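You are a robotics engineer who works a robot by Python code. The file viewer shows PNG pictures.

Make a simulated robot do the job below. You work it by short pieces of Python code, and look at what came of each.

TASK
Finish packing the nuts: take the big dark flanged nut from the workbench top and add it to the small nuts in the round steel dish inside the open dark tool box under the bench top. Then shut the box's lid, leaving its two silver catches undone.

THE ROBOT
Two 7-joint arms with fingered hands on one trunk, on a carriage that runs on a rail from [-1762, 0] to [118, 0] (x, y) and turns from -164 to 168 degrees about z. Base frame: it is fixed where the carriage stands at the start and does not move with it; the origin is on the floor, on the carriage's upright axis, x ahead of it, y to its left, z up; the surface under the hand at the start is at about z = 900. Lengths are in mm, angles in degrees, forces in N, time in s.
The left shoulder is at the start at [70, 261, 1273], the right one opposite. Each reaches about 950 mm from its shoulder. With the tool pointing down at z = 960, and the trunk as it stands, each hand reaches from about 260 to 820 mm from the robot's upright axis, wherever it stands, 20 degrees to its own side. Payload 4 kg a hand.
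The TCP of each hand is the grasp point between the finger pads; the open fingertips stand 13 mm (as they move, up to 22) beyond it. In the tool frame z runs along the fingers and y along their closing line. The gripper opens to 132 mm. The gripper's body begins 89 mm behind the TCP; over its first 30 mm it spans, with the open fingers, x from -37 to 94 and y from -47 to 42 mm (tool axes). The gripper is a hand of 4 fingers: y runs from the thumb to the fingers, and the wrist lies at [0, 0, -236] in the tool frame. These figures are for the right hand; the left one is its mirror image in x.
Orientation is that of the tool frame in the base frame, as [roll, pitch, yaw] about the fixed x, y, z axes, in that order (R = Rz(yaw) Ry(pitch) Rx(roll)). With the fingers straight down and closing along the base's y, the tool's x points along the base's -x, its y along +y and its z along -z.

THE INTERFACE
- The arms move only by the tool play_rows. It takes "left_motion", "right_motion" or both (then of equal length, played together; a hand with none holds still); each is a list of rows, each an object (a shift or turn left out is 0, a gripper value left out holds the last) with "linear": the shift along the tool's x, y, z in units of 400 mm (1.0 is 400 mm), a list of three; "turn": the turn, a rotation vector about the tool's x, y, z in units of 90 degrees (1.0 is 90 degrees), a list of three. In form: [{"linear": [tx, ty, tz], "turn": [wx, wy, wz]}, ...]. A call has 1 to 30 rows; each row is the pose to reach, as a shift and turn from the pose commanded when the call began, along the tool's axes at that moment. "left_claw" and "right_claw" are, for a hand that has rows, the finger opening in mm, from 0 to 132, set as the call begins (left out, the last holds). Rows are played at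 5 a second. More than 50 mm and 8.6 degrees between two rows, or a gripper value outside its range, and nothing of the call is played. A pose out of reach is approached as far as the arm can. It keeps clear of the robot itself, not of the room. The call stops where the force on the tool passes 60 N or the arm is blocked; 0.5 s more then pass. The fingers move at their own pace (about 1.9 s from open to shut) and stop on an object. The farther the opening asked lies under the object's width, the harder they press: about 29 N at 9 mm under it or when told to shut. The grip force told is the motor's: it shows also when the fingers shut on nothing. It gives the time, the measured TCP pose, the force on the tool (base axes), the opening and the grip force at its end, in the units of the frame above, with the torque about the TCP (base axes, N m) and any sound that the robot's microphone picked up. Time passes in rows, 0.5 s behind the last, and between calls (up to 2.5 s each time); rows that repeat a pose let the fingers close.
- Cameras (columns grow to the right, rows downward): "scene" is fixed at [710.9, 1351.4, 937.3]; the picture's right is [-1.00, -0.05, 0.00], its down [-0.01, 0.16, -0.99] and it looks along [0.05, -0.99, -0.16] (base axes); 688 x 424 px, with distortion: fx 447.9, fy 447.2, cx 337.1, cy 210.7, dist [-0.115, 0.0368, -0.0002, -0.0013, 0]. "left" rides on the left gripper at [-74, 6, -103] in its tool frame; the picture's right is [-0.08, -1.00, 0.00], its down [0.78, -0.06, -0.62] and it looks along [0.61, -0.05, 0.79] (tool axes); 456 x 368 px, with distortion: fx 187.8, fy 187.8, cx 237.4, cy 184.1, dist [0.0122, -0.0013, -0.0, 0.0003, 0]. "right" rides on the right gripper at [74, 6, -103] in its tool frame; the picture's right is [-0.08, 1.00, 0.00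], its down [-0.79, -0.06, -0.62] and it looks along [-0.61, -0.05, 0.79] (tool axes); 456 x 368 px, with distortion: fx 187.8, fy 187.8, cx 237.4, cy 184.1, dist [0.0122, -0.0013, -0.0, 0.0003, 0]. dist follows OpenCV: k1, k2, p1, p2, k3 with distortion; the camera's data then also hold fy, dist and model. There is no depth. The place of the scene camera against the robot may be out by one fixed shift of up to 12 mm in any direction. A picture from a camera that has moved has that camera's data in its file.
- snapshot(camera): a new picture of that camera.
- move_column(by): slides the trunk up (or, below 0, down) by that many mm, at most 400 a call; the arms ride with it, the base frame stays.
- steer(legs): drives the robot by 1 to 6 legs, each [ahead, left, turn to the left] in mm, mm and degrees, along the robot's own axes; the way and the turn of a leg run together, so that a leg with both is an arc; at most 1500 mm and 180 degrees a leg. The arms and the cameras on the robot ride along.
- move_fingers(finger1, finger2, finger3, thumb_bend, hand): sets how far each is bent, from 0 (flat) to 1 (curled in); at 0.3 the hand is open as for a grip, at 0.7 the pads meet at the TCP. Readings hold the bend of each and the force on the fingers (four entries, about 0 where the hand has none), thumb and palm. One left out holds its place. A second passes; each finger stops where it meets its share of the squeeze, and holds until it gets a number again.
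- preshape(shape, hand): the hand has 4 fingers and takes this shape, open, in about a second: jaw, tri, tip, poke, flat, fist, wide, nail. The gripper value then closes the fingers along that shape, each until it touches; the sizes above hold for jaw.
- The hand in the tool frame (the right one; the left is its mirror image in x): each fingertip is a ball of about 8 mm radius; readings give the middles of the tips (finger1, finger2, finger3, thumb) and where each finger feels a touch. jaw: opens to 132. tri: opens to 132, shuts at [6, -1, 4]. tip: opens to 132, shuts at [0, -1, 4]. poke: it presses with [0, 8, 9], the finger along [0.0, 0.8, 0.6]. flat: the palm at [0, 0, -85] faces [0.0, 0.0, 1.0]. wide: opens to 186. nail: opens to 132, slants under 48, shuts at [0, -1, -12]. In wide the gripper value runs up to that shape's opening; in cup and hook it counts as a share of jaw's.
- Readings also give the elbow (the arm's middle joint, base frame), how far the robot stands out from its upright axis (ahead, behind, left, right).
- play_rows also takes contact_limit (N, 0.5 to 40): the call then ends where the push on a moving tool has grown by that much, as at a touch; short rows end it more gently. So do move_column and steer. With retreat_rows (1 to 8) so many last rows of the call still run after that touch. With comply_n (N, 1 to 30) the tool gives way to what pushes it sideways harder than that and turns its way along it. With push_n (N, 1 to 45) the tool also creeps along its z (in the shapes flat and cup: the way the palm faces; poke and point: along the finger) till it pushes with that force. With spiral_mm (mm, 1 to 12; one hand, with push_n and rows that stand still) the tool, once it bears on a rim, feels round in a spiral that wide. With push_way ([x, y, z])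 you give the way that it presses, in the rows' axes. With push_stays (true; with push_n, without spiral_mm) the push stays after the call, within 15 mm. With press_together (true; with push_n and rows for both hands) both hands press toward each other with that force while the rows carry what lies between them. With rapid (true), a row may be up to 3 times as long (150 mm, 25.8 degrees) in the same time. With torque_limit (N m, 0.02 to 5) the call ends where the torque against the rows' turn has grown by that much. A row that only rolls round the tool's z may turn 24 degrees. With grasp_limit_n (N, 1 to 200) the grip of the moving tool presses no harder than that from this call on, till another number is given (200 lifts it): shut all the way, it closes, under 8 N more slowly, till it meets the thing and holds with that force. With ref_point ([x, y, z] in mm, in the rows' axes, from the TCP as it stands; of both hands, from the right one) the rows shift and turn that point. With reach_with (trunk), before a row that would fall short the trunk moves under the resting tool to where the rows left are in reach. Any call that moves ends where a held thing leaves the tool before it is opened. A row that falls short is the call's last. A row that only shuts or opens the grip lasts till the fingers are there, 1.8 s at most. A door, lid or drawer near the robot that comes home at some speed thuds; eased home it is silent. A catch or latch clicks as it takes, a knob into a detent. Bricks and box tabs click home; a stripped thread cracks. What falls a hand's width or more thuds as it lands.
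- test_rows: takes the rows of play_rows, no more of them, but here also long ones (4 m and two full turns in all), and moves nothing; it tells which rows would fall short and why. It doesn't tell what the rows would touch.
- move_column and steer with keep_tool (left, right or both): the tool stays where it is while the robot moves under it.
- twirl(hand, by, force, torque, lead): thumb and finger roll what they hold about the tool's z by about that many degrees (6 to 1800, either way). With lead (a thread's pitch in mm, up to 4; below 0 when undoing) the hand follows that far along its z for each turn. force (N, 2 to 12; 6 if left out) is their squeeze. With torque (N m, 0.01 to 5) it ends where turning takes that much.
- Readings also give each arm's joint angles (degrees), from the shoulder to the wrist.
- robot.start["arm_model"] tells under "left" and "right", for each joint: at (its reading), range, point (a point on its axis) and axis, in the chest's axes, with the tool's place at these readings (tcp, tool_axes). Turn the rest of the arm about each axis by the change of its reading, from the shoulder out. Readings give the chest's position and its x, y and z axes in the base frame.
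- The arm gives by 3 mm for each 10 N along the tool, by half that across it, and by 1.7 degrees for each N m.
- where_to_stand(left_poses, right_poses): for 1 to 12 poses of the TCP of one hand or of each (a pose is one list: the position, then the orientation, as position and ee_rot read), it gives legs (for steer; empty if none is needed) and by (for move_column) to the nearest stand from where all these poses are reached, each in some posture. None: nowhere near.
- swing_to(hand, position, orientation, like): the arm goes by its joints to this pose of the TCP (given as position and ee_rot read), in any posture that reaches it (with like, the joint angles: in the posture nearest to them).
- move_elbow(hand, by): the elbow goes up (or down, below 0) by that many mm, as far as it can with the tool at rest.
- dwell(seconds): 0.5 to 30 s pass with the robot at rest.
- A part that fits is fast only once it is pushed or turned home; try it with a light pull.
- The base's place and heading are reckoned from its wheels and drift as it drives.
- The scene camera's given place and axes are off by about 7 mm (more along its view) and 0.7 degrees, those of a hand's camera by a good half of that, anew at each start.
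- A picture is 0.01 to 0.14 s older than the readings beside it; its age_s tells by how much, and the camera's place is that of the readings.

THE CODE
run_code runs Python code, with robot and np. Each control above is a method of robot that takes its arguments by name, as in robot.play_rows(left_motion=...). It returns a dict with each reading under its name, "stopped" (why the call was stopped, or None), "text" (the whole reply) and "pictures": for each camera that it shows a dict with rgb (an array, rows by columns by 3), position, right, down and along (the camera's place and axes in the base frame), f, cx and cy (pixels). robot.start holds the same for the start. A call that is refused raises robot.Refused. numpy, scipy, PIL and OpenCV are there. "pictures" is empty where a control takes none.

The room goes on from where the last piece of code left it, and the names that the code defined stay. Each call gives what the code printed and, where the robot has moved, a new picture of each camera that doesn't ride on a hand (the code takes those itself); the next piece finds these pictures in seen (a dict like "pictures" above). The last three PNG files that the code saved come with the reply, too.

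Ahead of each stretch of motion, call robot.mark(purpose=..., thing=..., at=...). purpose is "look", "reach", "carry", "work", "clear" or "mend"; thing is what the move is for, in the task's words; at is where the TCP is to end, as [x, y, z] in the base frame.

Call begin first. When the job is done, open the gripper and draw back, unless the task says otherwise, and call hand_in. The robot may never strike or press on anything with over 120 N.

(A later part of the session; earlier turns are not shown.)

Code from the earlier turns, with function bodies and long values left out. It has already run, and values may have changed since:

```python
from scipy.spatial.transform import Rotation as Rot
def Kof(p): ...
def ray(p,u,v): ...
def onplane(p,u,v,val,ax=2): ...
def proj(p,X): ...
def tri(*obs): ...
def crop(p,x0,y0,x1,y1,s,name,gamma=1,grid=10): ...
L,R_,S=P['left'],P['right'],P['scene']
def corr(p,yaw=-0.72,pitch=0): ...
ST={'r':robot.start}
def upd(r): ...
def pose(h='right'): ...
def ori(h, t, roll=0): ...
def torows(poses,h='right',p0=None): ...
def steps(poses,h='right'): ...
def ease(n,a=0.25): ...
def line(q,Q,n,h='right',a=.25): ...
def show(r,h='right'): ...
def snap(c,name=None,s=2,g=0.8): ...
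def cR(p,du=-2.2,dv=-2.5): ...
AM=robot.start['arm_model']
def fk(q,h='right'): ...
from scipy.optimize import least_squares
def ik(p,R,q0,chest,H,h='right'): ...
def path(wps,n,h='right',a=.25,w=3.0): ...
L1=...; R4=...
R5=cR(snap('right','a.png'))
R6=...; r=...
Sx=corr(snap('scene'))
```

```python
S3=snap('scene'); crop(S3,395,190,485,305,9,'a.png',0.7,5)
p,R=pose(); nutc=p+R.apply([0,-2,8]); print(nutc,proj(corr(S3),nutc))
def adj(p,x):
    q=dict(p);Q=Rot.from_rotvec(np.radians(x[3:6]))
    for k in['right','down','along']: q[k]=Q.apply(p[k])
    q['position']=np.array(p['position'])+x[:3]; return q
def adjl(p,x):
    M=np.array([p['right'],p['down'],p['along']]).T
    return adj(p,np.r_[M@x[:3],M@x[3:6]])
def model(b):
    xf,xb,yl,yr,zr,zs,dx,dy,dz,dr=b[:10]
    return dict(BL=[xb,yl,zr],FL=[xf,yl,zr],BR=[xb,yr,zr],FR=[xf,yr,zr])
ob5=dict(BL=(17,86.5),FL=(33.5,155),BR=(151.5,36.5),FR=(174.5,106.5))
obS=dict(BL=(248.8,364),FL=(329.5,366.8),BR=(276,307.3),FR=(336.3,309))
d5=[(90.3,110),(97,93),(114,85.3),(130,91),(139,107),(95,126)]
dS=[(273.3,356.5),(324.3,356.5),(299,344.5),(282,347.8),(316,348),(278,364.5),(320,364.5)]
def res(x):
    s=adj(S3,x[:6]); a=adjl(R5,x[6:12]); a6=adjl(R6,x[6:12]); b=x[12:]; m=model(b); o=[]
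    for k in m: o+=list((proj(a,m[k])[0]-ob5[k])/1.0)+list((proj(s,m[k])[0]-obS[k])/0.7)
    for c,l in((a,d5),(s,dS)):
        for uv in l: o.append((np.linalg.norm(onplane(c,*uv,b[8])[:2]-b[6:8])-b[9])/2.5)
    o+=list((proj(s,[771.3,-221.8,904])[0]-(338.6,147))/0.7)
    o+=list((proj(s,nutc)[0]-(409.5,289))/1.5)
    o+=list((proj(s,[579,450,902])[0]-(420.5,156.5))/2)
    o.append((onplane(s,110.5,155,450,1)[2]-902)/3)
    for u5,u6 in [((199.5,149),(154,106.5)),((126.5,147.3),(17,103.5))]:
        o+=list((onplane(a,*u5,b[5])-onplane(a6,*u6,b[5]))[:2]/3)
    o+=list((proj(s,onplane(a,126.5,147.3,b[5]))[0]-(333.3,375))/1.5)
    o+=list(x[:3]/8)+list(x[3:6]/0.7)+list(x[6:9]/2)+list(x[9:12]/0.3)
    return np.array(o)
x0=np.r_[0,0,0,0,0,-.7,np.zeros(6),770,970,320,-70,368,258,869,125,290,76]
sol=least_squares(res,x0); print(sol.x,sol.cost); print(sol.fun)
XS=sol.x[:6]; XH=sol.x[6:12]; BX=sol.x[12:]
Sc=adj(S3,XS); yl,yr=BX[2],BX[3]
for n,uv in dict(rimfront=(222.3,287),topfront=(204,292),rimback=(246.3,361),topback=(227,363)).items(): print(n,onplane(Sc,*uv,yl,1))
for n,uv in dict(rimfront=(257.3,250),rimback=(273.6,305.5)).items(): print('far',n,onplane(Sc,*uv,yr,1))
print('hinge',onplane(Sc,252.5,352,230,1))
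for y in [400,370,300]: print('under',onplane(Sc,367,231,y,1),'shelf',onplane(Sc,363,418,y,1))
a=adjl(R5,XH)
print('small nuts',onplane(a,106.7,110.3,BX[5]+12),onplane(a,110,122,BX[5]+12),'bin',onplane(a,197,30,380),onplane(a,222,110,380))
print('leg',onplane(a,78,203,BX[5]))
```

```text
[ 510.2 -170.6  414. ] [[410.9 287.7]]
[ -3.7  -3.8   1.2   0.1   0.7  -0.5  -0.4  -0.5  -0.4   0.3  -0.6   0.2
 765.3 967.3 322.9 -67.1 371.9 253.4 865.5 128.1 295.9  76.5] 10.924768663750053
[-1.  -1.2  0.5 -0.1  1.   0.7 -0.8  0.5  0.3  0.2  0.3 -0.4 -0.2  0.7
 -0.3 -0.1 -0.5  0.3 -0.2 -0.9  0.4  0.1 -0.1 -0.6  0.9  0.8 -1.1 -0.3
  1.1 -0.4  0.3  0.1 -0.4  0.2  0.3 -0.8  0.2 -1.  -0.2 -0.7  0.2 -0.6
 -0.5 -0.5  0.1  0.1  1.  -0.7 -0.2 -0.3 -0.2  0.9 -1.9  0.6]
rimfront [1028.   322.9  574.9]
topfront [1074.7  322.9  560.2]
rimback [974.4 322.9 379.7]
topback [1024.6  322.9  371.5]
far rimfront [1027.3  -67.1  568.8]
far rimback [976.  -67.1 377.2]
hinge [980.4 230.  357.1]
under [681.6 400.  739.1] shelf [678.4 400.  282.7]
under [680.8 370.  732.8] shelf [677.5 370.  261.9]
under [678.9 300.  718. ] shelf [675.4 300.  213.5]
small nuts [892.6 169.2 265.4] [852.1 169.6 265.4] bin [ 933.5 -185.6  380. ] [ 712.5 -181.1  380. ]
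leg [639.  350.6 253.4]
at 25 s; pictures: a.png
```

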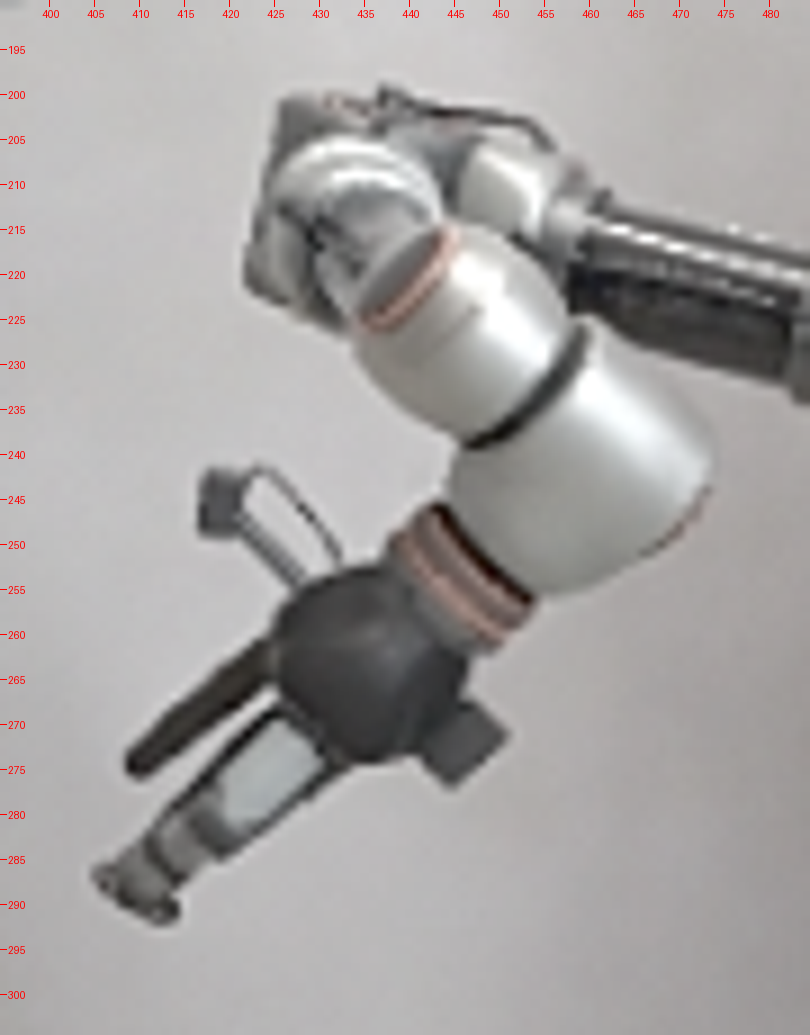

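```python
p,R=pose()
def totool(X): return R.inv().apply(np.array(X)-p)
def toolplane(cam,u,v,val,ax):
    o,d=ray(cam,u,v); o=totool(o); d=R.inv().apply(d); return o+d*(val-o[ax])/d[ax]
for n,uv in dict(f2_dip=(287,171),f2_dip_out=(300.5,174),f2_pip=(327,210),th_dip=(178,181),th_dip_out=(162.5,187),th_pip=(122,220),th_pip_out=(97,232)).items(): print(n,toolplane(R6,*uv,10,0))
for n,uv in dict(f1_dip=(387,135),f1_pip=(407,175)).items(): print(n,toolplane(R6,*uv,33,0))
for n,uv in dict(blk1=(444.5,277),blk2=(451,271),blk3=(440,272),cam1=(416.5,249),cam2=(417.5,242),cab=(424,241),wr=(473.5,241),wr2=(456,255.5),palm=(435,274.5)).items(): print(n,toolplane(Sc,*uv,0,1))
print('elbow top',onplane(Sc,437,199,-460,1))
```

```text
f2_dip [ 10.   31.6 -13.6]
f2_dip_out [ 10.   38.4 -17.3]
f2_pip [ 10.   42.8 -45.7]
th_dip [ 10.  -32.9 -17. ]
th_dip_out [ 10.  -40.7 -21.8]
th_pip [ 10.  -53.  -45.2]
th_pip_out [ 10.  -61.4 -51.5]
f1_dip [ 33.   73.9 -21.7]
f1_pip [ 33.   62.1 -52.2]
blk1 [ -52.     0.  -111.5]
blk2 [ -51.6    0.  -142.8]
blk3 [ -28.9    0.  -112.7]
cam1 [  84.4    0.  -111.2]
cam2 [  99.5    0.  -131.5]
cab [  86.6    0.  -150.3]
wr [ -27.7    0.  -271. ]
wr2 [ -23.9    0.  -193.6]
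palm [-23.7   0.  -93.6]
elbow top [ 377.  -460.   696.7]
at 25 s; pictures: none, as the robot has not moved
```

```python
robot.mark(purpose='carry',thing='big dark flanged nut',at=[640,58,420])
r=upd(robot.steer(legs=[[110,0,25]])); show(r)
R7=adjl(cR(snap('right','a.png')),XH)
m=model(BX)
for k in m: print(k,proj(R7,m[k]))
print(proj(R7,[[749.7,139.4,257],[685,-4.6,317]]))
```

```text
stopped None
t 27.0
right_position [636.5, 58.1, 421.0]
right_ee_rot [-179.7, -42.1, 9.9]
right_force [-0.5, 0.1, -0.4]
right_wrist_torque [-0.03, -0.01, 0.0]
right_grip_width 19.5
right_grip_force 5.4
right_bend [0.25, 0.65, 0.25, 0.63]
right_finger forces [0.0, 4.6, 0.0, 0.0, 4.6, 0.0]
right_fingertips [[23.4, 79.0, 3.4], [0.2, 16.2, 4.8], [-22.0, 79.2, 3.3], [0.7, -21.0, 3.7]]
right_joint angles [98.9, 37.2, -89.0, 129.4, -121.3, 101.5, 12.8]
right_elbow [651.2, -258.7, 633.8]
chest position [106.1, 0.4, 582.0]
robot x, y, heading [106.7, 2.0, 25.2]
['trunk travel left (down, up): [-60.0, 880.0]']
BL [[  32.7 -148.9]]
FL [[ 0.3 29.4]]
BR [[ 409.2 -144.8]]
FR [[390.9  58.4]]
[[200.3 111. ]
 [297.  151.3]]
at 27 s; pictures: scene, a.png
```

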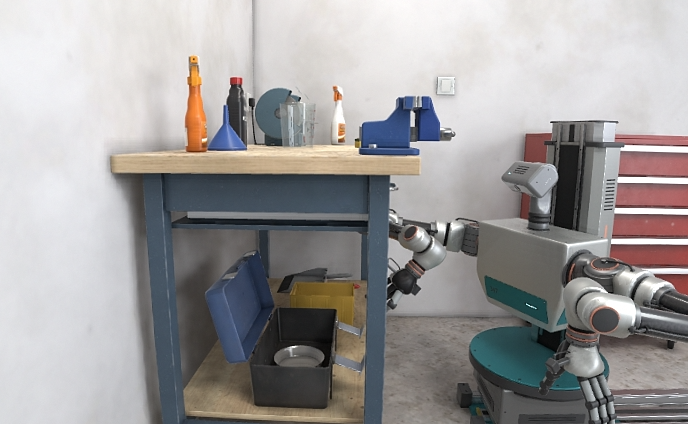

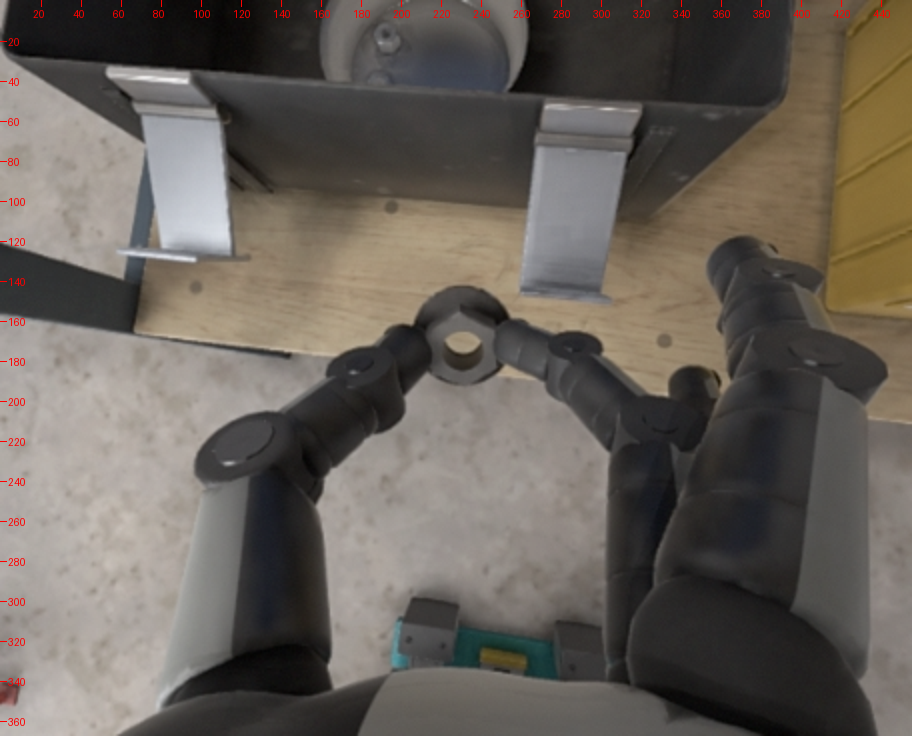

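```python
R7=cR(snap('right'))
print('knot',onplane(R7,194.7,102.6,257),onplane(R5,126.5,147.3,257),onplane(R6,17,103.5,257))
print('knot2',onplane(R7,331.5,169.5,257),onplane(R5,199.5,149,257),onplane(R6,154,106.5,257))
print(tri((R7,194.7,102.6),(R5,126.5,147.3),(R6,17,103.5)),tri((R7,331.5,169.5),(R5,199.5,149),(R6,154,106.5)))
print('rim',[onplane(R7,*uv,370) for uv in [(2,26),(150,41),(240,46),(392,52)]])
print('FR',tri((R7,392,52),(R5,174.5,106.5)),'FL',tri((R7,1,27),(R5,33.5,155)))
print('smallnut',tri((R7,193,17),(R5,106.7,110.3)))
print('dish',onplane(R7,159,20,293),onplane(R7,263,20,293))
print('catches',[onplane(R7,*uv,365) for uv in [(53,34),(95,36),(271,51),(319,52)]])
q=np.array(ST['r']['right_joint angles']); ch=np.array([106.1,0.4,582.])
ps=path([([745,82,432],ori(7,38)),([835,102,415],ori(3,23)),([860,107,335],ori(0,13))],14,a=.3)
print(steps(ps))
for p_,R__ in ps:
    q,e,w,err=ik(p_,R__,q,ch,25.2); print(p_,e,w,round(err,1),'blk',p_+R__.apply([-57,0,-111]),'cam',p_+R__.apply([94,0,-92]))
print(robot.test_rows(right_motion=torows(ps))['text'])
```

```text
knot [759.9 146.4 257. ] [751.5 139.2 257. ] [750.3 139.2 257. ]
knot2 [677.5 -75.8 257. ] [670.7 -81.5 257. ] [670.2 -77.3 257. ]
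(array([759.6, 147.9, 247.6]), [4.5, 4.3, 1.6]) (array([675.3, -77.9, 250.3]), [3.4, 3.3, 3.0])
rim [array([765.9, 317. , 370. ]), array([764.5, 161.1, 370. ]), array([767.3,  71.1, 370. ]), array([772.6, -71. , 370. ])]
FR (array([766.5, -70.2, 370.4]), [4.6, 4.6]) FL (array([759. , 311.2, 374.8]), [2.0, 2.0])
smallnut (array([873.9, 154.9, 281.7]), [2.9, 2.9])
dish [857.7 201.4 293. ] [869.6  53.4 293. ]
catches [array([766.4, 267.9, 365. ]), array([768.5, 222.8, 365. ]), array([768.8,  40.4, 365. ]), array([771.6,  -6.2, 365. ])]
[29.7  4.4]
[643.4  59.6 422.7] [ 647.4 -258.9  631.7] [488.1  31.8 598.8] 0.0 blk [528.7  39.4 467.4] cam [652.   60.6 553.9]
[656.4  62.5 425.4] [ 646.7 -262.8  632.2] [502.5  36.  602.8] 0.0 blk [541.9  43.1 471.1] cam [666.2  63.6 556.5]
[675.5  66.7 428.4] [ 646.1 -266.6  632.2] [523.5  42.1 607.7] 0.0 blk [561.4  48.5 475.5] cam [686.9  68.1 559.4]
[700.6  72.2 430.7] [ 645.9 -268.7  631.4] [551.3  50.1 612.6] 0.0 blk [587.1  55.6 479.8] cam [714.1  73.9 561.6]
[726.1  77.8 431.8] [ 646.2 -267.7  630. ] [579.5  58.2 616.2] 0.0 blk [613.2  62.8 482.8] cam [741.8  79.8 562.4]
[751.7  83.5 431.9] [ 647.1 -264.1  628. ] [610.7  66.8 620.8] 0.0 blk [640.3  70.3 486.4] cam [771.5  85.7 561.9]
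[780.6  90.  429.5] [ 648.8 -255.6  623.9] [653.5  77.1 628.3] 0.0 blk [673.2  79.3 492.1] cam [809.9  92.6 557.7]
[809.   96.3 424.4] [ 650.9 -242.2  618.8] [696.5  87.1 632.1] 0.0 blk [706.3  88.1 494.8] cam [847.6  99.1 550.2]
[830.6 101.1 417.5] [ 652.6 -226.7  613.5] [733.5  95.2 632.9] 0.0 blk [733.2  95.3 495.2] cam [878.4 103.8 540. ]
[843.  103.6 406. ] [ 653.6 -214.7  606.7] [758.9 100.  626.9] 0.0 blk [750.3  99.8 489.5] cam [898.1 105.8 525.4]
[852.9 105.6 383.5] [ 654.3 -203.6  594.7] [780.7 103.5 608.6] 0.0 blk [764.8 103.3 471.8] cam [914.3 107.  499.8]
[858.  106.6 361.1] [ 654.3 -195.5  583.1] [795.  105.6 589. ] 0.0 blk [773.5 105.5 453. ] cam [924.1 107.3 474.8]
[859.7 106.9 344.3] [ 654.1 -190.5  574.4] [803.1 106.6 573.8] 0.0 blk [777.8 106.6 438.4] cam [929.  107.2 456.1]
[860. 107. 335.] [ 653.8 -188.1  569.6] [806.7 107.  565.3] 0.0 blk [779.5 107.  430.3] cam [930.9 107.  445.8]
every row is in reach
right fingertips at the last pose, as now bent (base frame): [[882.0, 29.0, 337.0], [860.0, 92.0, 330.0], [837.0, 29.0, 327.0], [860.0, 129.0, 331.0]]
at 27 s; pictures: scene
```

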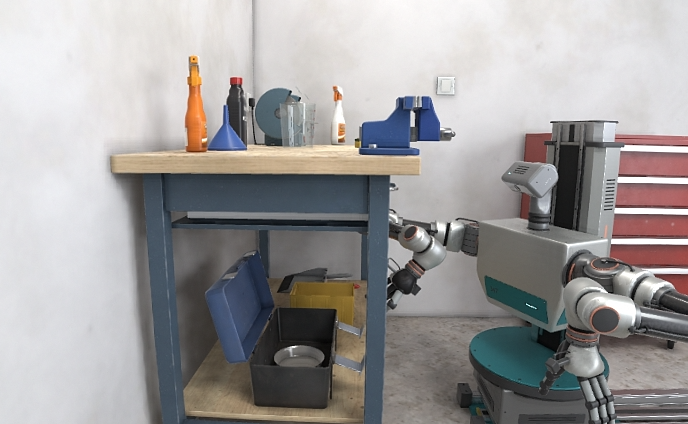

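```python
ps=path([([745,82,432],ori(7,38)),([838,103,415],ori(3,23)),([863,109,335],ori(0,13))],14,a=.3)
robot.mark(purpose='carry',thing='big dark flanged nut into the steel dish',at=[872,109,278])
r=upd(robot.play_rows(right_motion=torows(ps))); show(r)
R8=cR(snap('right','a.png',2,0.6))
S4=adj(snap('scene'),XS); crop(S4,190,200,420,415,5,'b.png',0.6)
```

```text
stopped None
t 30.2
right_position [862.4, 110.5, 334.4]
right_ee_rot [-179.9, -12.9, 0.1]
right_force [-0.1, -1.0, -0.1]
right_wrist_torque [0.02, -0.04, -0.02]
right_grip_width 21.0
right_grip_force 5.6
right_bend [0.25, 0.65, 0.25, 0.63]
right_finger forces [0.0, 5.0, 0.1, 0.0, 4.9, 0.1]
right_fingertips [[22.9, 80.5, 3.0], [0.2, 16.2, 4.8], [-22.0, 79.2, 3.3], [0.3, -21.1, 3.2]]
right_joint angles [87.4, 26.2, -85.0, 57.5, -104.7, 84.8, -33.4]
right_elbow [654.8, -180.9, 569.0]
chest position [106.4, 0.4, 582.0]
robot x, y, heading [107.0, 1.9, 25.3]
["right joints allow a turn about the tool's z of: [210.0, -140.0]", 'trunk travel left (down, up): [-60.0, 880.0]']
at 30 s; pictures: scene, a.png, b.png
```

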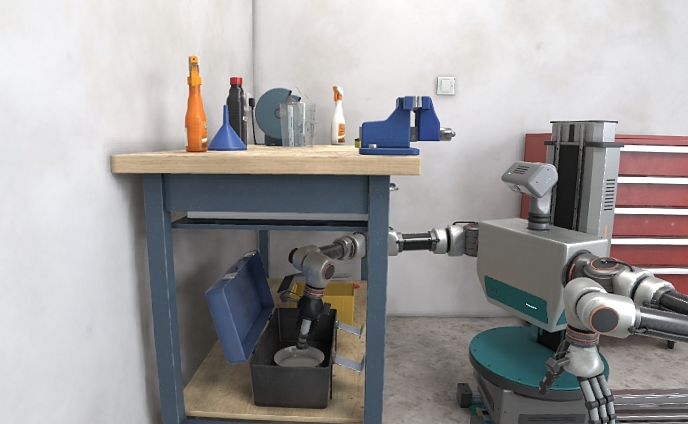

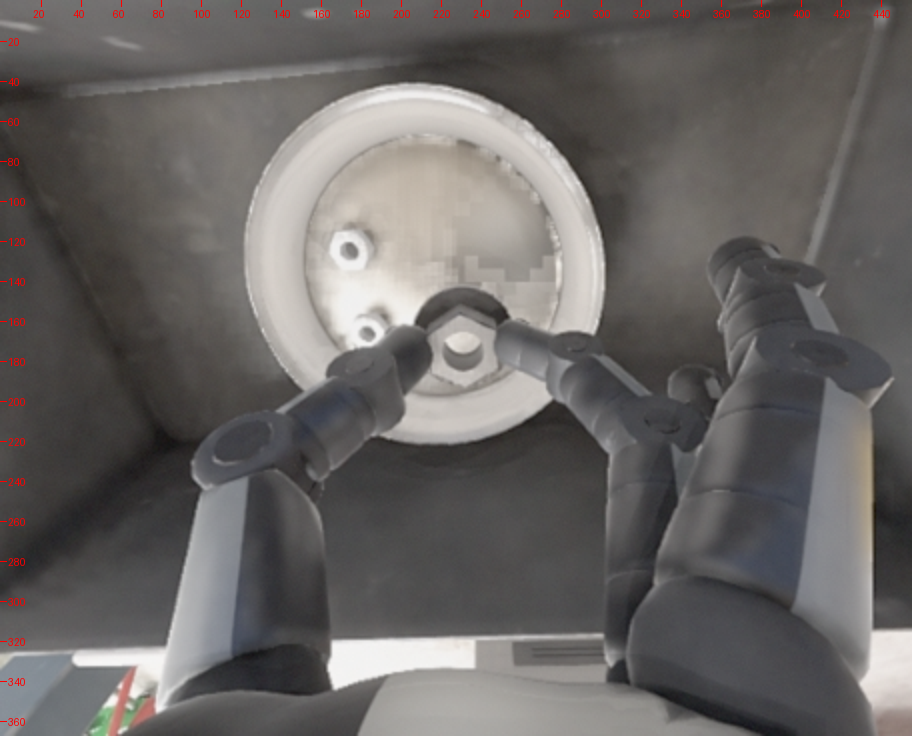

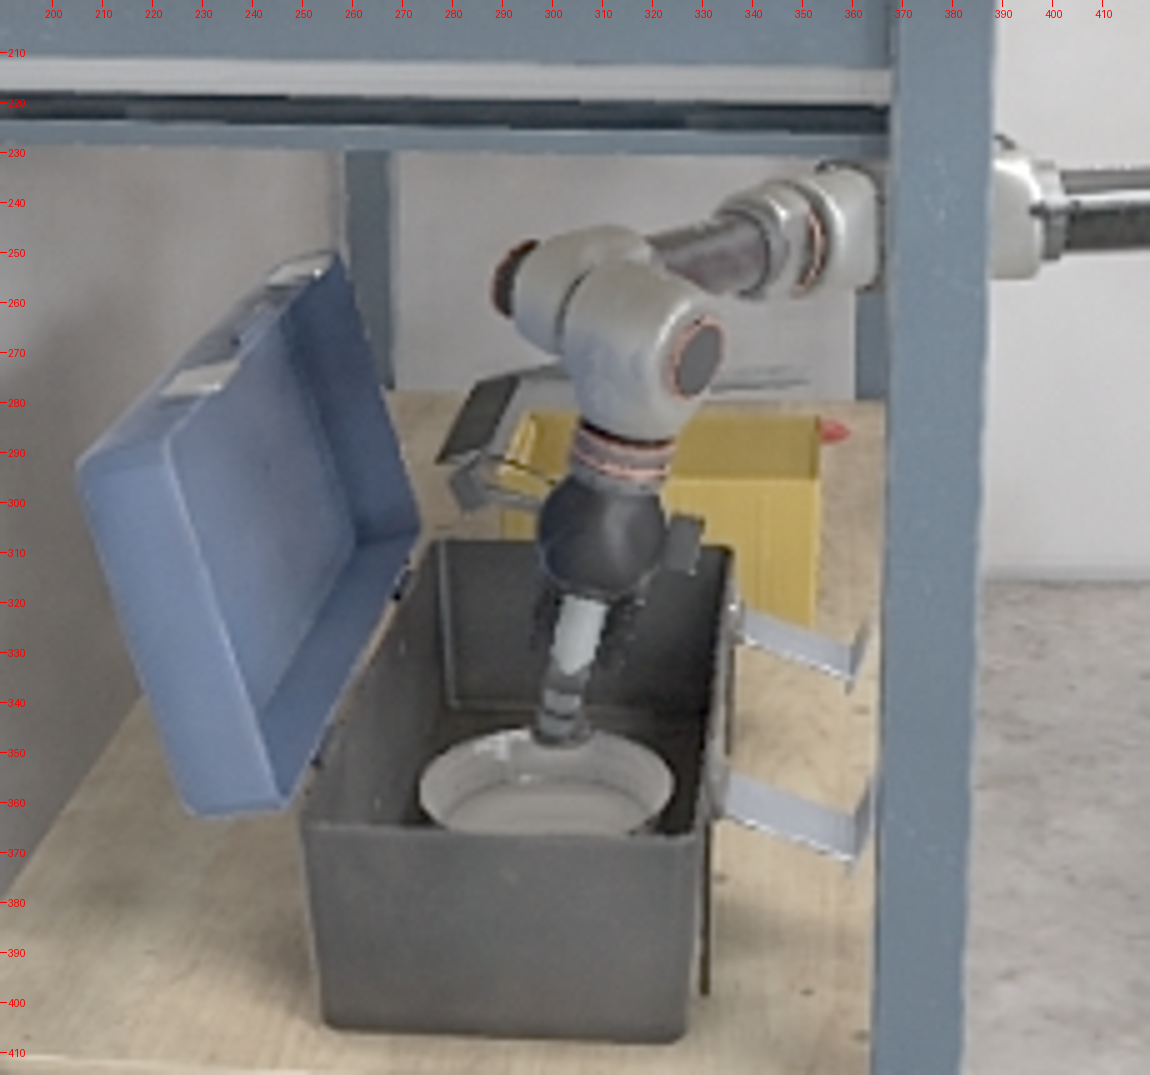

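```python
def circ(pts):
    pts=np.array(pts)[:,:2]; A=np.c_[2*pts,np.ones(len(pts))]; s=np.linalg.lstsq(A,(pts**2).sum(1),rcond=None)[0]; return s[:2],round(np.sqrt(s[2]+s[:2]@s[:2]),1)
rim=[(121.5,128),(207,40.5),(301.5,135),(215,221),(148,67),(273,67)]
flo=[(152,128),(212,66),(278,130),(220,196)]
for z in [285,290,295]: print(z,circ([onplane(R8,*uv,z) for uv in rim]))
for z in [258,262,266]: print(z,circ([onplane(R8,*uv,z) for uv in flo]))
print('small',tri((R7,193,17),(R8,174,124)),onplane(R8,174,124,272),onplane(R8,183,166,272))
print('front rim',onplane(R8,200,320,370),onplane(R8,290,317,370),tri((R8,200,320),(R7,190,43)))
print('floor edges',onplane(R8,200,29,257),onplane(R8,420,80,257))
p,R=pose(); print(proj(S4,p+R.apply([0,-2,17])))
```

```text
285 (array([868.3, 131.1]), np.float64(80.4))
290 (array([869.7, 130.3]), np.float64(78.0))
295 (array([871.1, 129.5]), np.float64(75.7))
258 (array([870.3, 131.7]), np.float64(65.5))
262 (array([871.2, 131.2]), np.float64(64.1))
266 (array([872. , 130.6]), np.float64(62.8))
small (array([891.2, 165.8, 267.3]), [2.2, 2.2]) [891.6 166.4 272. ] [850.  166.3 272. ]
front rim [760.5 144.1 370. ] [760.7  76.3 370. ] (array([769.2, 132. , 370.6]), [10.7, 10.7])
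floor edges [962.6 133.5 257. ] [911.7 -58.8 257. ]
[[299.4 347.3]]
at 30 s; pictures: none, as the robot has not moved
```

```python
ps=line([870,109.5,271],ori(0,14),12,a=.15)
r=upd(robot.play_rows(right_motion=torows(ps),contact_limit=2)); show(r)
R9=cR(snap('right','a.png',2,0.8))
S4=adj(snap('scene'),XS); crop(S4,190,200,420,415,5,'b.png',0.6)
```

```text
stopped stopped in row 11 (right hand): the force on the tool changed by as much as was asked; the commanded pose now lies on the row's line, as far along as the tool got
t 33.2
right_position [869.9, 108.7, 283.5]
right_ee_rot [180.0, -13.8, 0.1]
right_force [-0.3, 0.7, 1.0]
right_wrist_torque [0.0, 0.0, 0.02]
right_grip_width 20.5
right_grip_force 7.1
right_bend [0.25, 0.66, 0.26, 0.63]
right_finger forces [0.0, 6.2, 0.1, 0.0, 6.3, 0.1]
right_fingertips [[22.7, 78.5, 2.8], [0.2, 16.2, 4.8], [-23.0, 78.0, 2.5], [0.3, -21.1, 3.2]]
right_joint angles [83.4, 25.9, -86.2, 56.2, -107.0, 79.7, -33.3]
right_elbow [652.6, -180.1, 542.8]
chest position [106.4, 0.4, 581.9]
robot x, y, heading [107.0, 1.9, 25.3]
["right joints allow a turn about the tool's z of: [210.0, -140.0]", 'trunk travel left (down, up): [-60.0, 880.0]', "stopped in row 11 (right hand): the force on the tool changed by as much as was asked; the commanded pose now lies on the row's line, as far along as the tool got"]
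at 33 s; pictures: scene, a.png, b.png
```

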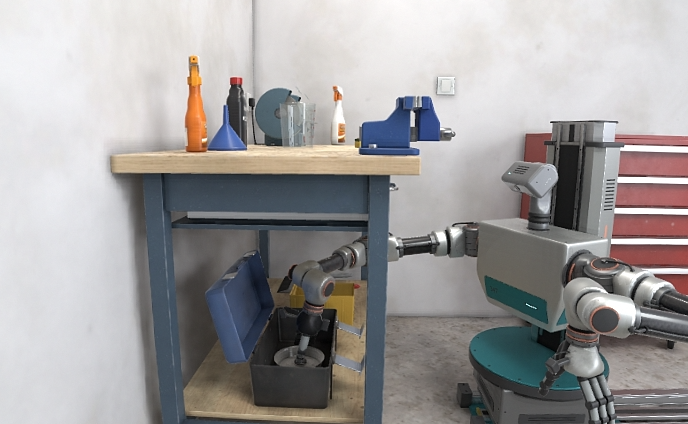

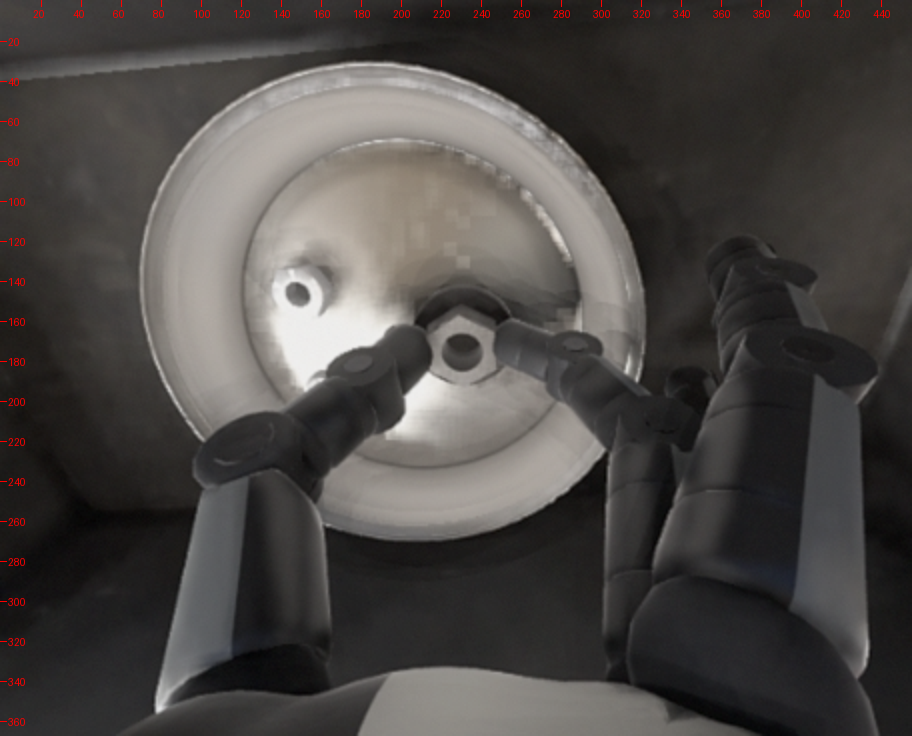

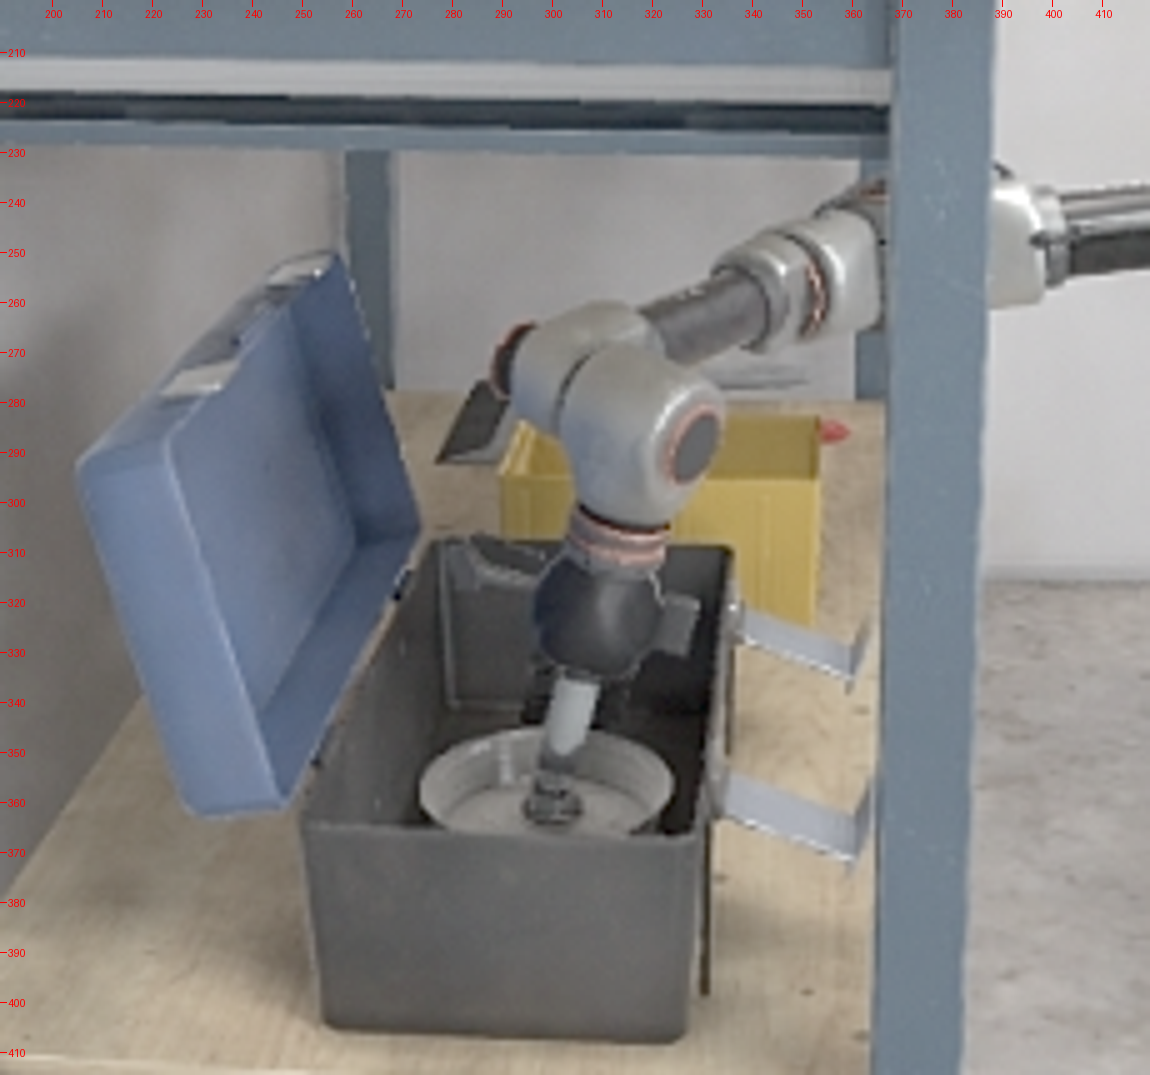

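```python
for z in [262,266,270]: print(z,circ([onplane(R9,*uv,z) for uv in [(121,147),(195,68.5),(289,150),(215,232)]]),circ([onplane(R8,*uv,z) for uv in flo]))
def armtop(q,ch,H=25.3):
    C=Rot.from_euler('z',H,degrees=True); m=AM['right']
    pts=[np.array(x,float) for x in m['point']]; ax=[np.array(a,float) for a in m['axis']]
    for i in range(7):
        Q=Rot.from_rotvec(ax[i]/np.linalg.norm(ax[i])*np.radians(q[i]-m['at'][i]))
        for j in range(i+1,7): pts[j]=pts[i]+Q.apply(pts[j]-pts[i]); ax[j]=Q.apply(ax[j])
    w=C.apply(pts[5])+ch; a=C.apply(ax[5]); rad=45*np.sqrt(max(0,1-a[2]**2))
    caps=[w-110*a,w+50*a]; e=C.apply(pts[3])+ch
    return caps,max(c[2] for c in caps)+rad,e[2]+65,min(c[2] for c in caps)-rad
q0=np.array(ST['r']['right_joint angles']); ch=np.array([106.4,0.4,582.])
caps,*_=armtop(q0,ch); print(caps,proj(S4,np.array(caps)-[6,0,0]))
for hd in [0,15,25]:
  for t in [72,80,88]:
    q=q0.copy()
    wp=path([([868,109,400],ori(0,20)),([900,110,520],ori(hd,60,-60)),([1090,120,585],ori(hd,t,-90))],20)
    for p_,R__ in wp: q,e,w,err=ik(p_,R__,q,ch,25.3)
    print(hd,t,q,e,w,round(err,1),np.array(armtop(q,ch)[1:]))
```

```text
262 (array([870.2, 129.9]), np.float64(64.5)) (array([871.2, 131.2]), np.float64(64.1))
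266 (array([871.6, 129.1]), np.float64(62.6)) (array([872. , 130.6]), np.float64(62.8))
270 (array([872.9, 128.3]), np.float64(60.8)) (array([872.9, 130.1]), np.float64(61.4))
[array([901.5,  50.4, 535.4]), array([771.5, 138. , 503.4])] [[292.  271.4]
 [333.3 292.5]]
0 72 [ 105.4   16.1 -104.    37.7 -134.7   51.3 -113.5] [ 634.1 -120.8  671.9] [865.2 119.9 658. ] 0.0 [776.  736.9 592.4]
0 80 [ 105.8   16.9 -108.9   44.5 -145.7   51.5  -99.5] [ 635.6 -127.   671.5] [857.2 119.9 626. ] 0.0 [743.6 736.5 566.8]
0 88 [ 105.3   16.7 -113.    48.7 -157.1   53.5  -87. ] [ 636.5 -125.6  666.6] [853.7 119.9 593.2] 0.0 [705.9 731.6 540.5]
15 72 [ 105.2   25.5 -101.9   45.9 -127.1   37.9 -126.1] [ 644.4 -181.   667.3] [872.8  61.7 658. ] 0.0 [771.3 732.3 590.8]
15 80 [ 105.9   26.6 -106.    52.9 -144.1   36.6 -106.7] [ 644.6 -188.5  668.5] [865.1  59.7 626. ] 0.0 [744.7 733.5 563.9]
15 88 [ 104.5   27.1 -107.1   58.3 -162.7   39.3  -89.6] [ 646.7 -191.2  659.7] [861.8  58.8 593.2] 0.0 [704.8 724.7 541.7]
25 72 [ 102.6   29.9  -98.5   45.1 -112.4   28.5 -146.8] [ 648.6 -207.8  651.3] [886.3  24.9 658. ] 0.0 [753.8 716.3 593.6]
25 80 [ 105.    30.8 -105.3   51.9 -133.5   23.3 -120.4] [ 646.6 -215.6  660.8] [879.   21.5 626. ] 0.0 [743.2 725.8 559.8]
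25 88 [ 101.9   32.3 -101.    58.9 -161.9   26.2  -96.9] [ 649.5 -223.4  644.3] [875.9  20.1 593.2] 0.0 [708.  709.3 538. ]
at 33 s; pictures: none, as the robot has not moved
```

```python
ims=[snap('scene')['rgb'].astype(float) for i in range(6)]
Sm=dict(S4); Sm['rgb']=np.mean(ims,0).astype(np.uint8)
crop(Sm,195,240,280,310,14,'a.png',0.7,5)
def ik_e(p,R,q0,ez,chest,H=25.3):
    C=Rot.from_euler('z',H,degrees=True); pl=C.inv().apply(np.array(p)-chest); Rl=C.inv()*R
    def f(x):
        pts,Rt=fk(x); return np.r_[pts[7]-pl,300*(Rt.inv()*Rl).as_rotvec(),pts[3][2]+chest[2]-ez,0.002*(x-q0)]
    s=least_squares(f,q0); return s.x,np.linalg.norm(s.fun[:7])
for name,tcp in [('hook',(1085,120,560)),('bal',(950,120,575)),('mid',(840,120,530))]:
  for hd in [0,15,30]:
    for t in [70,80,90]:
      s=''
      for ez in [520,580,630]:
        q,err=ik_e(tcp,ori(hd,t,-90),np.array([95,25,-100,55,-145,45,-100.]),ez,ch)
        a=armtop(q,ch); s+=' | ez%d j5 %4.0f j6 %3.0f j7 %4.0f top %3.0f %s'%(ez,q[4],q[5],q[6],a[1],'' if err<1 else 'ERR')
      print(name,hd,t,s)
```

```text
hook 0 70  | ez520 j5 -191 j6  64 j7 -145 top 738  | ez580 j5 -169 j6  62 j7 -129 top 752  | ez630 j5 -150 j6  57 j7 -119 top 757 
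hook 0 80  | ez520 j5 -189 j6  60 j7 -129 top 714  | ez580 j5 -173 j6  60 j7 -114 top 720  | ez630 j5 -159 j6  56 j7 -103 top 719 
hook 0 90  | ez520 j5 -195 j6  58 j7 -114 top 679  | ez580 j5 -182 j6  59 j7 -100 top 676  | ez630 j5 -170 j6  58 j7  -88 top 672 
hook 15 70  | ez520 j5 -165 j6  55 j7 -156 top 725  | ez580 j5 -149 j6  49 j7 -141 top 742  | ez630 j5 -136 j6  43 j7 -131 top 751 
hook 15 80  | ez520 j5 -168 j6  46 j7 -139 top 706  | ez580 j5 -160 j6  44 j7 -123 top 717  | ez630 j5 -153 j6  40 j7 -110 top 720 
hook 15 90  | ez520 j5 -181 j6  42 j7 -120 top 678  | ez580 j5 -177 j6  43 j7 -102 top 677  | ez630 j5 -172 j6  42 j7  -87 top 672 
hook 30 70  | ez520 j5 -140 j6  46 j7 -179 top 687  | ez580 j5 -120 j6  35 j7 -167 top 708  | ez630 j5 -102 j6  26 j7 -161 top 717 
hook 30 80  | ez520 j5 -138 j6  31 j7 -166 top 670  | ez580 j5 -131 j6  24 j7 -149 top 696  | ez630 j5 -129 j6  18 j7 -132 top 712 
hook 30 90  | ez520 j5 -153 j6  20 j7 -144 top 661  | ez580 j5 -165 j6  20 j7 -112 top 679  | ez630 j5 -175 j6  22 j7  -85 top 673 
bal 0 70  | ez520 j5 -174 j6  91 j7 -128 top 768  | ez580 j5 -162 j6  88 j7 -116 top 773  | ez630 j5 -153 j6  84 j7 -108 top 774 
bal 0 80  | ez520 j5 -180 j6  87 j7 -120 top 733  | ez580 j5 -171 j6  86 j7 -108 top 735  | ez630 j5 -163 j6  84 j7  -99 top 734 
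bal 0 90  | ez520 j5 -189 j6  84 j7 -112 top 694  | ez580 j5 -180 j6  85 j7 -100 top 691  | ez630 j5 -173 j6  85 j7  -91 top 686 
bal 15 70  | ez520 j5 -160 j6  77 j7 -134 top 763  | ez580 j5 -152 j6  72 j7 -123 top 770  | ez630 j5 -146 j6  68 j7 -115 top 773 
bal 15 80  | ez520 j5 -168 j6  71 j7 -124 top 732  | ez580 j5 -163 j6  69 j7 -113 top 735  | ez630 j5 -158 j6  66 j7 -103 top 734 
bal 15 90  | ez520 j5 -180 j6  67 j7 -113 top 694  | ez580 j5 -176 j6  68 j7 -101 top 692  | ez630 j5 -172 j6  67 j7  -91 top 686 
bal 30 70  | ez520 j5 -143 j6  61 j7 -147 top 750  | ez580 j5 -137 j6  55 j7 -137 top 761  | ez630 j5 -133 j6  49 j7 -128 top 767 
bal 30 80  | ez520 j5 -152 j6  52 j7 -135 top 725  | ez580 j5 -151 j6  48 j7 -122 top 733  | ez630 j5 -151 j6  45 j7 -111 top 735 
bal 30 90  | ez520 j5 -168 j6  46 j7 -119 top 693  | ez580 j5 -170 j6  46 j7 -104 top 693  | ez630 j5 -172 j6  46 j7  -91 top 686 
mid 0 70  | ez520 j5 -170 j6 106 j7 -113 top 729  | ez580 j5 -160 j6 103 j7 -102 top 730  | ez630 j5 -152 j6  99 j7  -94 top 730 
mid 0 80  | ez520 j5 -179 j6 104 j7 -108 top 690  | ez580 j5 -170 j6 103 j7  -97 top 688  | ez630 j5 -162 j6 101 j7  -88 top 687 
mid 0 90  | ez520 j5 -189 j6 103 j7 -104 top 648  | ez580 j5 -180 j6 104 j7  -93 top 642  | ez630 j5 -172 j6 104 j7  -83 top 645 
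mid 15 70  | ez520 j5 -161 j6  90 j7 -118 top 727  | ez580 j5 -154 j6  86 j7 -108 top 729  | ez630 j5 -150 j6  83 j7  -99 top 730 
mid 15 80  | ez520 j5 -171 j6  87 j7 -111 top 690  | ez580 j5 -166 j6  86 j7 -100 top 689  | ez630 j5 -162 j6  84 j7  -91 top 687 
mid 15 90  | ez520 j5 -184 j6  85 j7 -103 top 647  | ez580 j5 -179 j6  87 j7  -92 top 642  | ez630 j5 -175 j6  87 j7  -83 top 644 
mid 30 70  | ez520 j5 -149 j6  71 j7 -127 top 723  | ez580 j5 -146 j6  67 j7 -117 top 728  | ez630 j5 -144 j6  62 j7 -108 top 729 
mid 30 80  | ez520 j5 -162 j6  66 j7 -117 top 689  | ez580 j5 -161 j6  64 j7 -105 top 690  | ez630 j5 -161 j6  62 j7  -95 top 688 
mid 30 90  | ez520 j5 -178 j6  63 j7 -105 top 648  | ez580 j5 -178 j6  65 j7  -93 top 642  | ez630 j5 -178 j6  66 j7  -83 top 645
at 33 s; pictures: a.png
```

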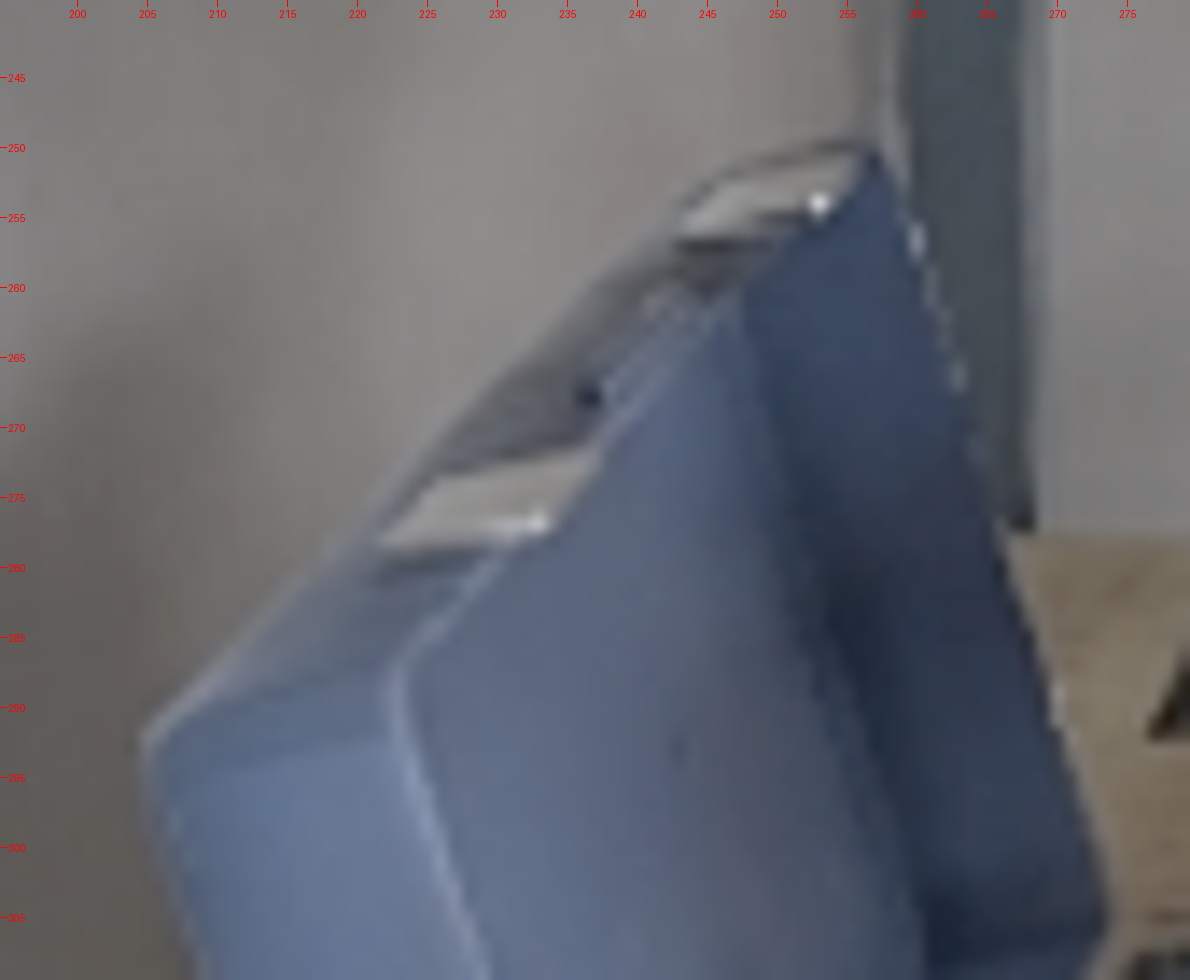

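```python
C0=Rot.from_euler('z',25.3,degrees=True)
HX,HZ,LR,LD=979.,373.,208.5,50.
def lidpt(th,r,n): 
    a=np.radians(th); return np.array([HX-r*np.cos(a)+n*np.sin(a),HZ+r*np.sin(a)+n*np.cos(a)])
def body(q,ch,op=80):
    m=AM['right']; pts=[np.array(x,float) for x in m['point']]+[np.array(m['tcp'],float)]; ax=[np.array(a,float) for a in m['axis']]
    Rt=Rot.from_matrix(np.array(m['tool_axes']).T)
    for i in range(7):
        Q=Rot.from_rotvec(ax[i]/np.linalg.norm(ax[i])*np.radians(q[i]-m['at'][i]))
        for j in range(i+1,8): pts[j]=pts[i]+Q.apply(pts[j]-pts[i])
        for j in range(i+1,7): ax[j]=Q.apply(ax[j])
        Rt=Q*Rt
    pts=[C0.apply(p)+ch for p in pts]; a=C0.apply(ax[5]); Rt=C0*Rt; w=pts[5]; T=pts[7]
    S=[('elbow',pts[3],68)]+[('wr',w+a*k,50) for k in(-75,-35,10)]+[('fa',pts[4]+(w-65*a-pts[4])*k,45) for k in(0,.33,.66)]
    for l,rr in [((0,0,-170),35),((0,0,-115),45),((84,5,-115),22),((-48,0,-128),20)]+[((x,op,3),10) for x in(-23,23)]+[((0,-op,3),10),((0,-62,-45),12),((23,62,-45),12),((-23,62,-45),12)]: S.append(('hand',T+Rt.apply(l),rr))
    return S,T,Rt
def boxd(p,lo,hi): return np.linalg.norm(np.maximum(0,np.maximum(np.array(lo)-p,p-np.array(hi))))
def clear(S,th=105):
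    o={}
    for nm,lo,hi in [('roof',(630,-750,730),(1170,420,900)),('box',(768,-68,255),(974,326,373)),('catch',(685,-10,300),(770,270,368)),('bin',(700,-320,255),(945,-170,385)),('leg',(635,345,0),(690,425,900))]:
        o[nm]=min(boxd(p,lo,hi)-r for _,p,r in S)
    a=np.radians(th); er=np.array([-np.cos(a),0,np.sin(a)]); en=np.array([np.sin(a),0,np.cos(a)])
    o['lid']=min(boxd(np.array([(p-[HX,0,HZ])@er,p[1],(p-[HX,0,HZ])@en]),(6,-68,0),(218,326,50))-r for _,p,r in S)
    return o
for name,tcp,t in [('pre',(965,125,585),80),('pinch',(1053,125,568),78),('60',(895,125,565),90),('30',(810,125,515),82),('end',(765,125,420),75)]:
    for ez in [470,520,570]:
        q,err=ik_e(tcp,ori(0,t,90),np.array([80,25,-70,70,10,-60,-100.]),ez,ch)
        S_,T,_=body(q,ch); print(name,ez,q,round(err,1),S_[0][1],{k:round(v) for k,v in clear(S_).items()})
qs=q0.copy()
for p_,R__ in path([([866,109,380],ori(0,16)),([850,108,440],ori(0,35))],8): qs,e,w,err=ik(p_,R__,qs,ch,25.3)
print('start',qs)
qe,err=ik_e((960,125,585),ori(0,80,90),np.array([80,25,-70,70,10,-60,-100.]),530,ch)
A_=body(qs,ch)[1];B_=body(qe,ch)[1];u=(B_-A_)/np.linalg.norm(B_-A_)
for s in np.linspace(0,1,11):
    S_,T,Rt=body(qs+(qe-qs)*s,ch); d=T-A_; print(round(s,1),T,round(np.linalg.norm(d-u*np.clip(d@u,0,np.linalg.norm(B_-A_)))),{k:round(v) for k,v in clear(S_).items()})
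```

```text
pre 470 [  69.2   20.9  -59.7   84.    -9.8  -83.4 -110.8] 0.0 [ 634.7 -157.5  470. ] {'roof': 45, 'box': 102, 'catch': 90, 'bin': 40, 'leg': 146, 'lid': 48}
pre 520 [ 78.4  26.4 -75.3  86.1  -0.1 -84.5 -99.7] 0.0 [ 649.4 -185.3  520. ] {'roof': 44, 'box': 123, 'catch': 128, 'bin': 76, 'leg': 159, 'lid': 48}
pre 570 [ 88.   29.3 -90.1  87.9   8.2 -83.8 -89.9] 0.0 [ 654.9 -200.3  570. ] {'roof': 44, 'box': 123, 'catch': 134, 'bin': 122, 'leg': 172, 'lid': 48}
pinch 470 [  69.1   11.7  -46.8   60.   -15.5  -65.6 -118. ] 0.0 [ 622.9 -103.3  470. ] {'roof': 54, 'box': 88, 'catch': 74, 'bin': 65, 'leg': 169, 'lid': -10}
pinch 520 [  78.5   20.4  -71.7   63.5    0.2  -68.1 -103.5] 0.0 [ 645.2 -146.6  520. ] {'roof': 53, 'box': 116, 'catch': 121, 'bin': 80, 'leg': 184, 'lid': -10}
pinch 570 [ 88.2  23.9 -91.5  66.   11.3 -67.4 -92. ] 0.0 [ 652.8 -165.5  570. ] {'roof': 53, 'box': 121, 'catch': 130, 'bin': 123, 'leg': 196, 'lid': -10}
60 470 [ 69.7  27.4 -75.3  97.1 -17.5 -91.6 -96.9] 0.0 [ 637.9 -197.   470. ] {'roof': 75, 'box': 101, 'catch': 72, 'bin': 37, 'leg': 161, 'lid': 97}
60 520 [ 79.3  30.2 -88.5  98.7  -9.6 -93.9 -87.5] 0.0 [ 649.9 -209.1  520. ] {'roof': 75, 'box': 102, 'catch': 75, 'bin': 76, 'leg': 168, 'lid': 97}
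60 570 [  89.    31.1 -101.5  100.3   -2.   -94.8  -78.3] 0.0 [ 654.9 -212.9  570. ] {'roof': 75, 'box': 102, 'catch': 76, 'bin': 122, 'leg': 168, 'lid': 97}
30 470 [  70.4   27.5  -83.2  111.4   -9.9 -107.9  -91.6] 0.0 [ 637.9 -197.1  470. ] {'roof': 126, 'box': 52, 'catch': 65, 'bin': 37, 'leg': 152, 'lid': 177}
30 520 [  79.9   29.4  -94.4  113.1   -1.6 -108.9  -81.8] 0.0 [ 650.  -203.6  520. ] {'roof': 126, 'box': 52, 'catch': 65, 'bin': 76, 'leg': 152, 'lid': 177}
30 570 [  89.4   29.6 -105.3  114.8    6.3 -108.5  -72.4] 0.0 [ 654.9 -203.8  570. ] {'roof': 92, 'box': 52, 'catch': 65, 'bin': 122, 'leg': 152, 'lid': 177}
end 470 [  71.7   27.5  -97.3  116.    -2.2 -113.1  -75.9] 0.0 [ 637.9 -197.2  470. ] {'roof': 192, 'box': 11, 'catch': -10, 'bin': 37, 'leg': 152, 'lid': 206}
end 520 [  81.2   27.4 -107.7  117.7    6.3 -112.8  -66. ] 0.0 [ 649.7 -192.1  520. ] {'roof': 142, 'box': 11, 'catch': -10, 'bin': 76, 'leg': 152, 'lid': 206}
end 570 [  90.4   25.8 -117.7  119.3   14.4 -111.1  -56.4] 0.0 [ 654.1 -181.1  570. ] {'roof': 92, 'box': 11, 'catch': -10, 'bin': 123, 'leg': 152, 'lid': 206}
start [  97.4   31.9  -87.7   81.5 -118.4   87.5  -16. ]
0.0 [850. 108. 440.] 0 {'roof': 5, 'box': 41, 'catch': 74, 'bin': 178, 'leg': 185, 'lid': 115}
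0.1 [802.9 195.4 437.9] 99 {'roof': 19, 'box': 21, 'catch': 42, 'bin': 168, 'leg': 108, 'lid': 132}
0.2 [752.9 269.8 469. ] 191 {'roof': 32, 'box': 32, 'catch': 37, 'bin': 159, 'leg': 22, 'lid': 171}
0.3 [716.5 323.2 527.9] 268 {'roof': 36, 'box': 80, 'catch': 80, 'bin': 150, 'leg': -10, 'lid': 214}
0.4 [706.3 351.1 601.1] 319 {'roof': 30, 'box': 145, 'catch': 157, 'bin': 140, 'leg': -10, 'lid': 228}
0.5 [727.3 353.  670.8] 333 {'roof': -10, 'box': 184, 'catch': 185, 'bin': 131, 'leg': -5, 'lid': 231}
0.6 [775.6 331.8 719.4] 308 {'roof': -12, 'box': 174, 'catch': 175, 'bin': 122, 'leg': 53, 'lid': 212}
0.7 [839.1 292.6 734.4] 255 {'roof': -12, 'box': 163, 'catch': 164, 'bin': 112, 'leg': 100, 'lid': 163}
0.8 [901.1 241.5 711.9] 182 {'roof': -12, 'box': 153, 'catch': 153, 'bin': 103, 'leg': 131, 'lid': 105}
0.9 [945.2 184.1 657.5] 95 {'roof': -10, 'box': 145, 'catch': 143, 'bin': 94, 'leg': 166, 'lid': 62}
1.0 [960. 125. 585.] 0 {'roof': 44, 'box': 123, 'catch': 133, 'bin': 85, 'leg': 162, 'lid': 53}
at 33 s; pictures: none, as the robot has not moved
```

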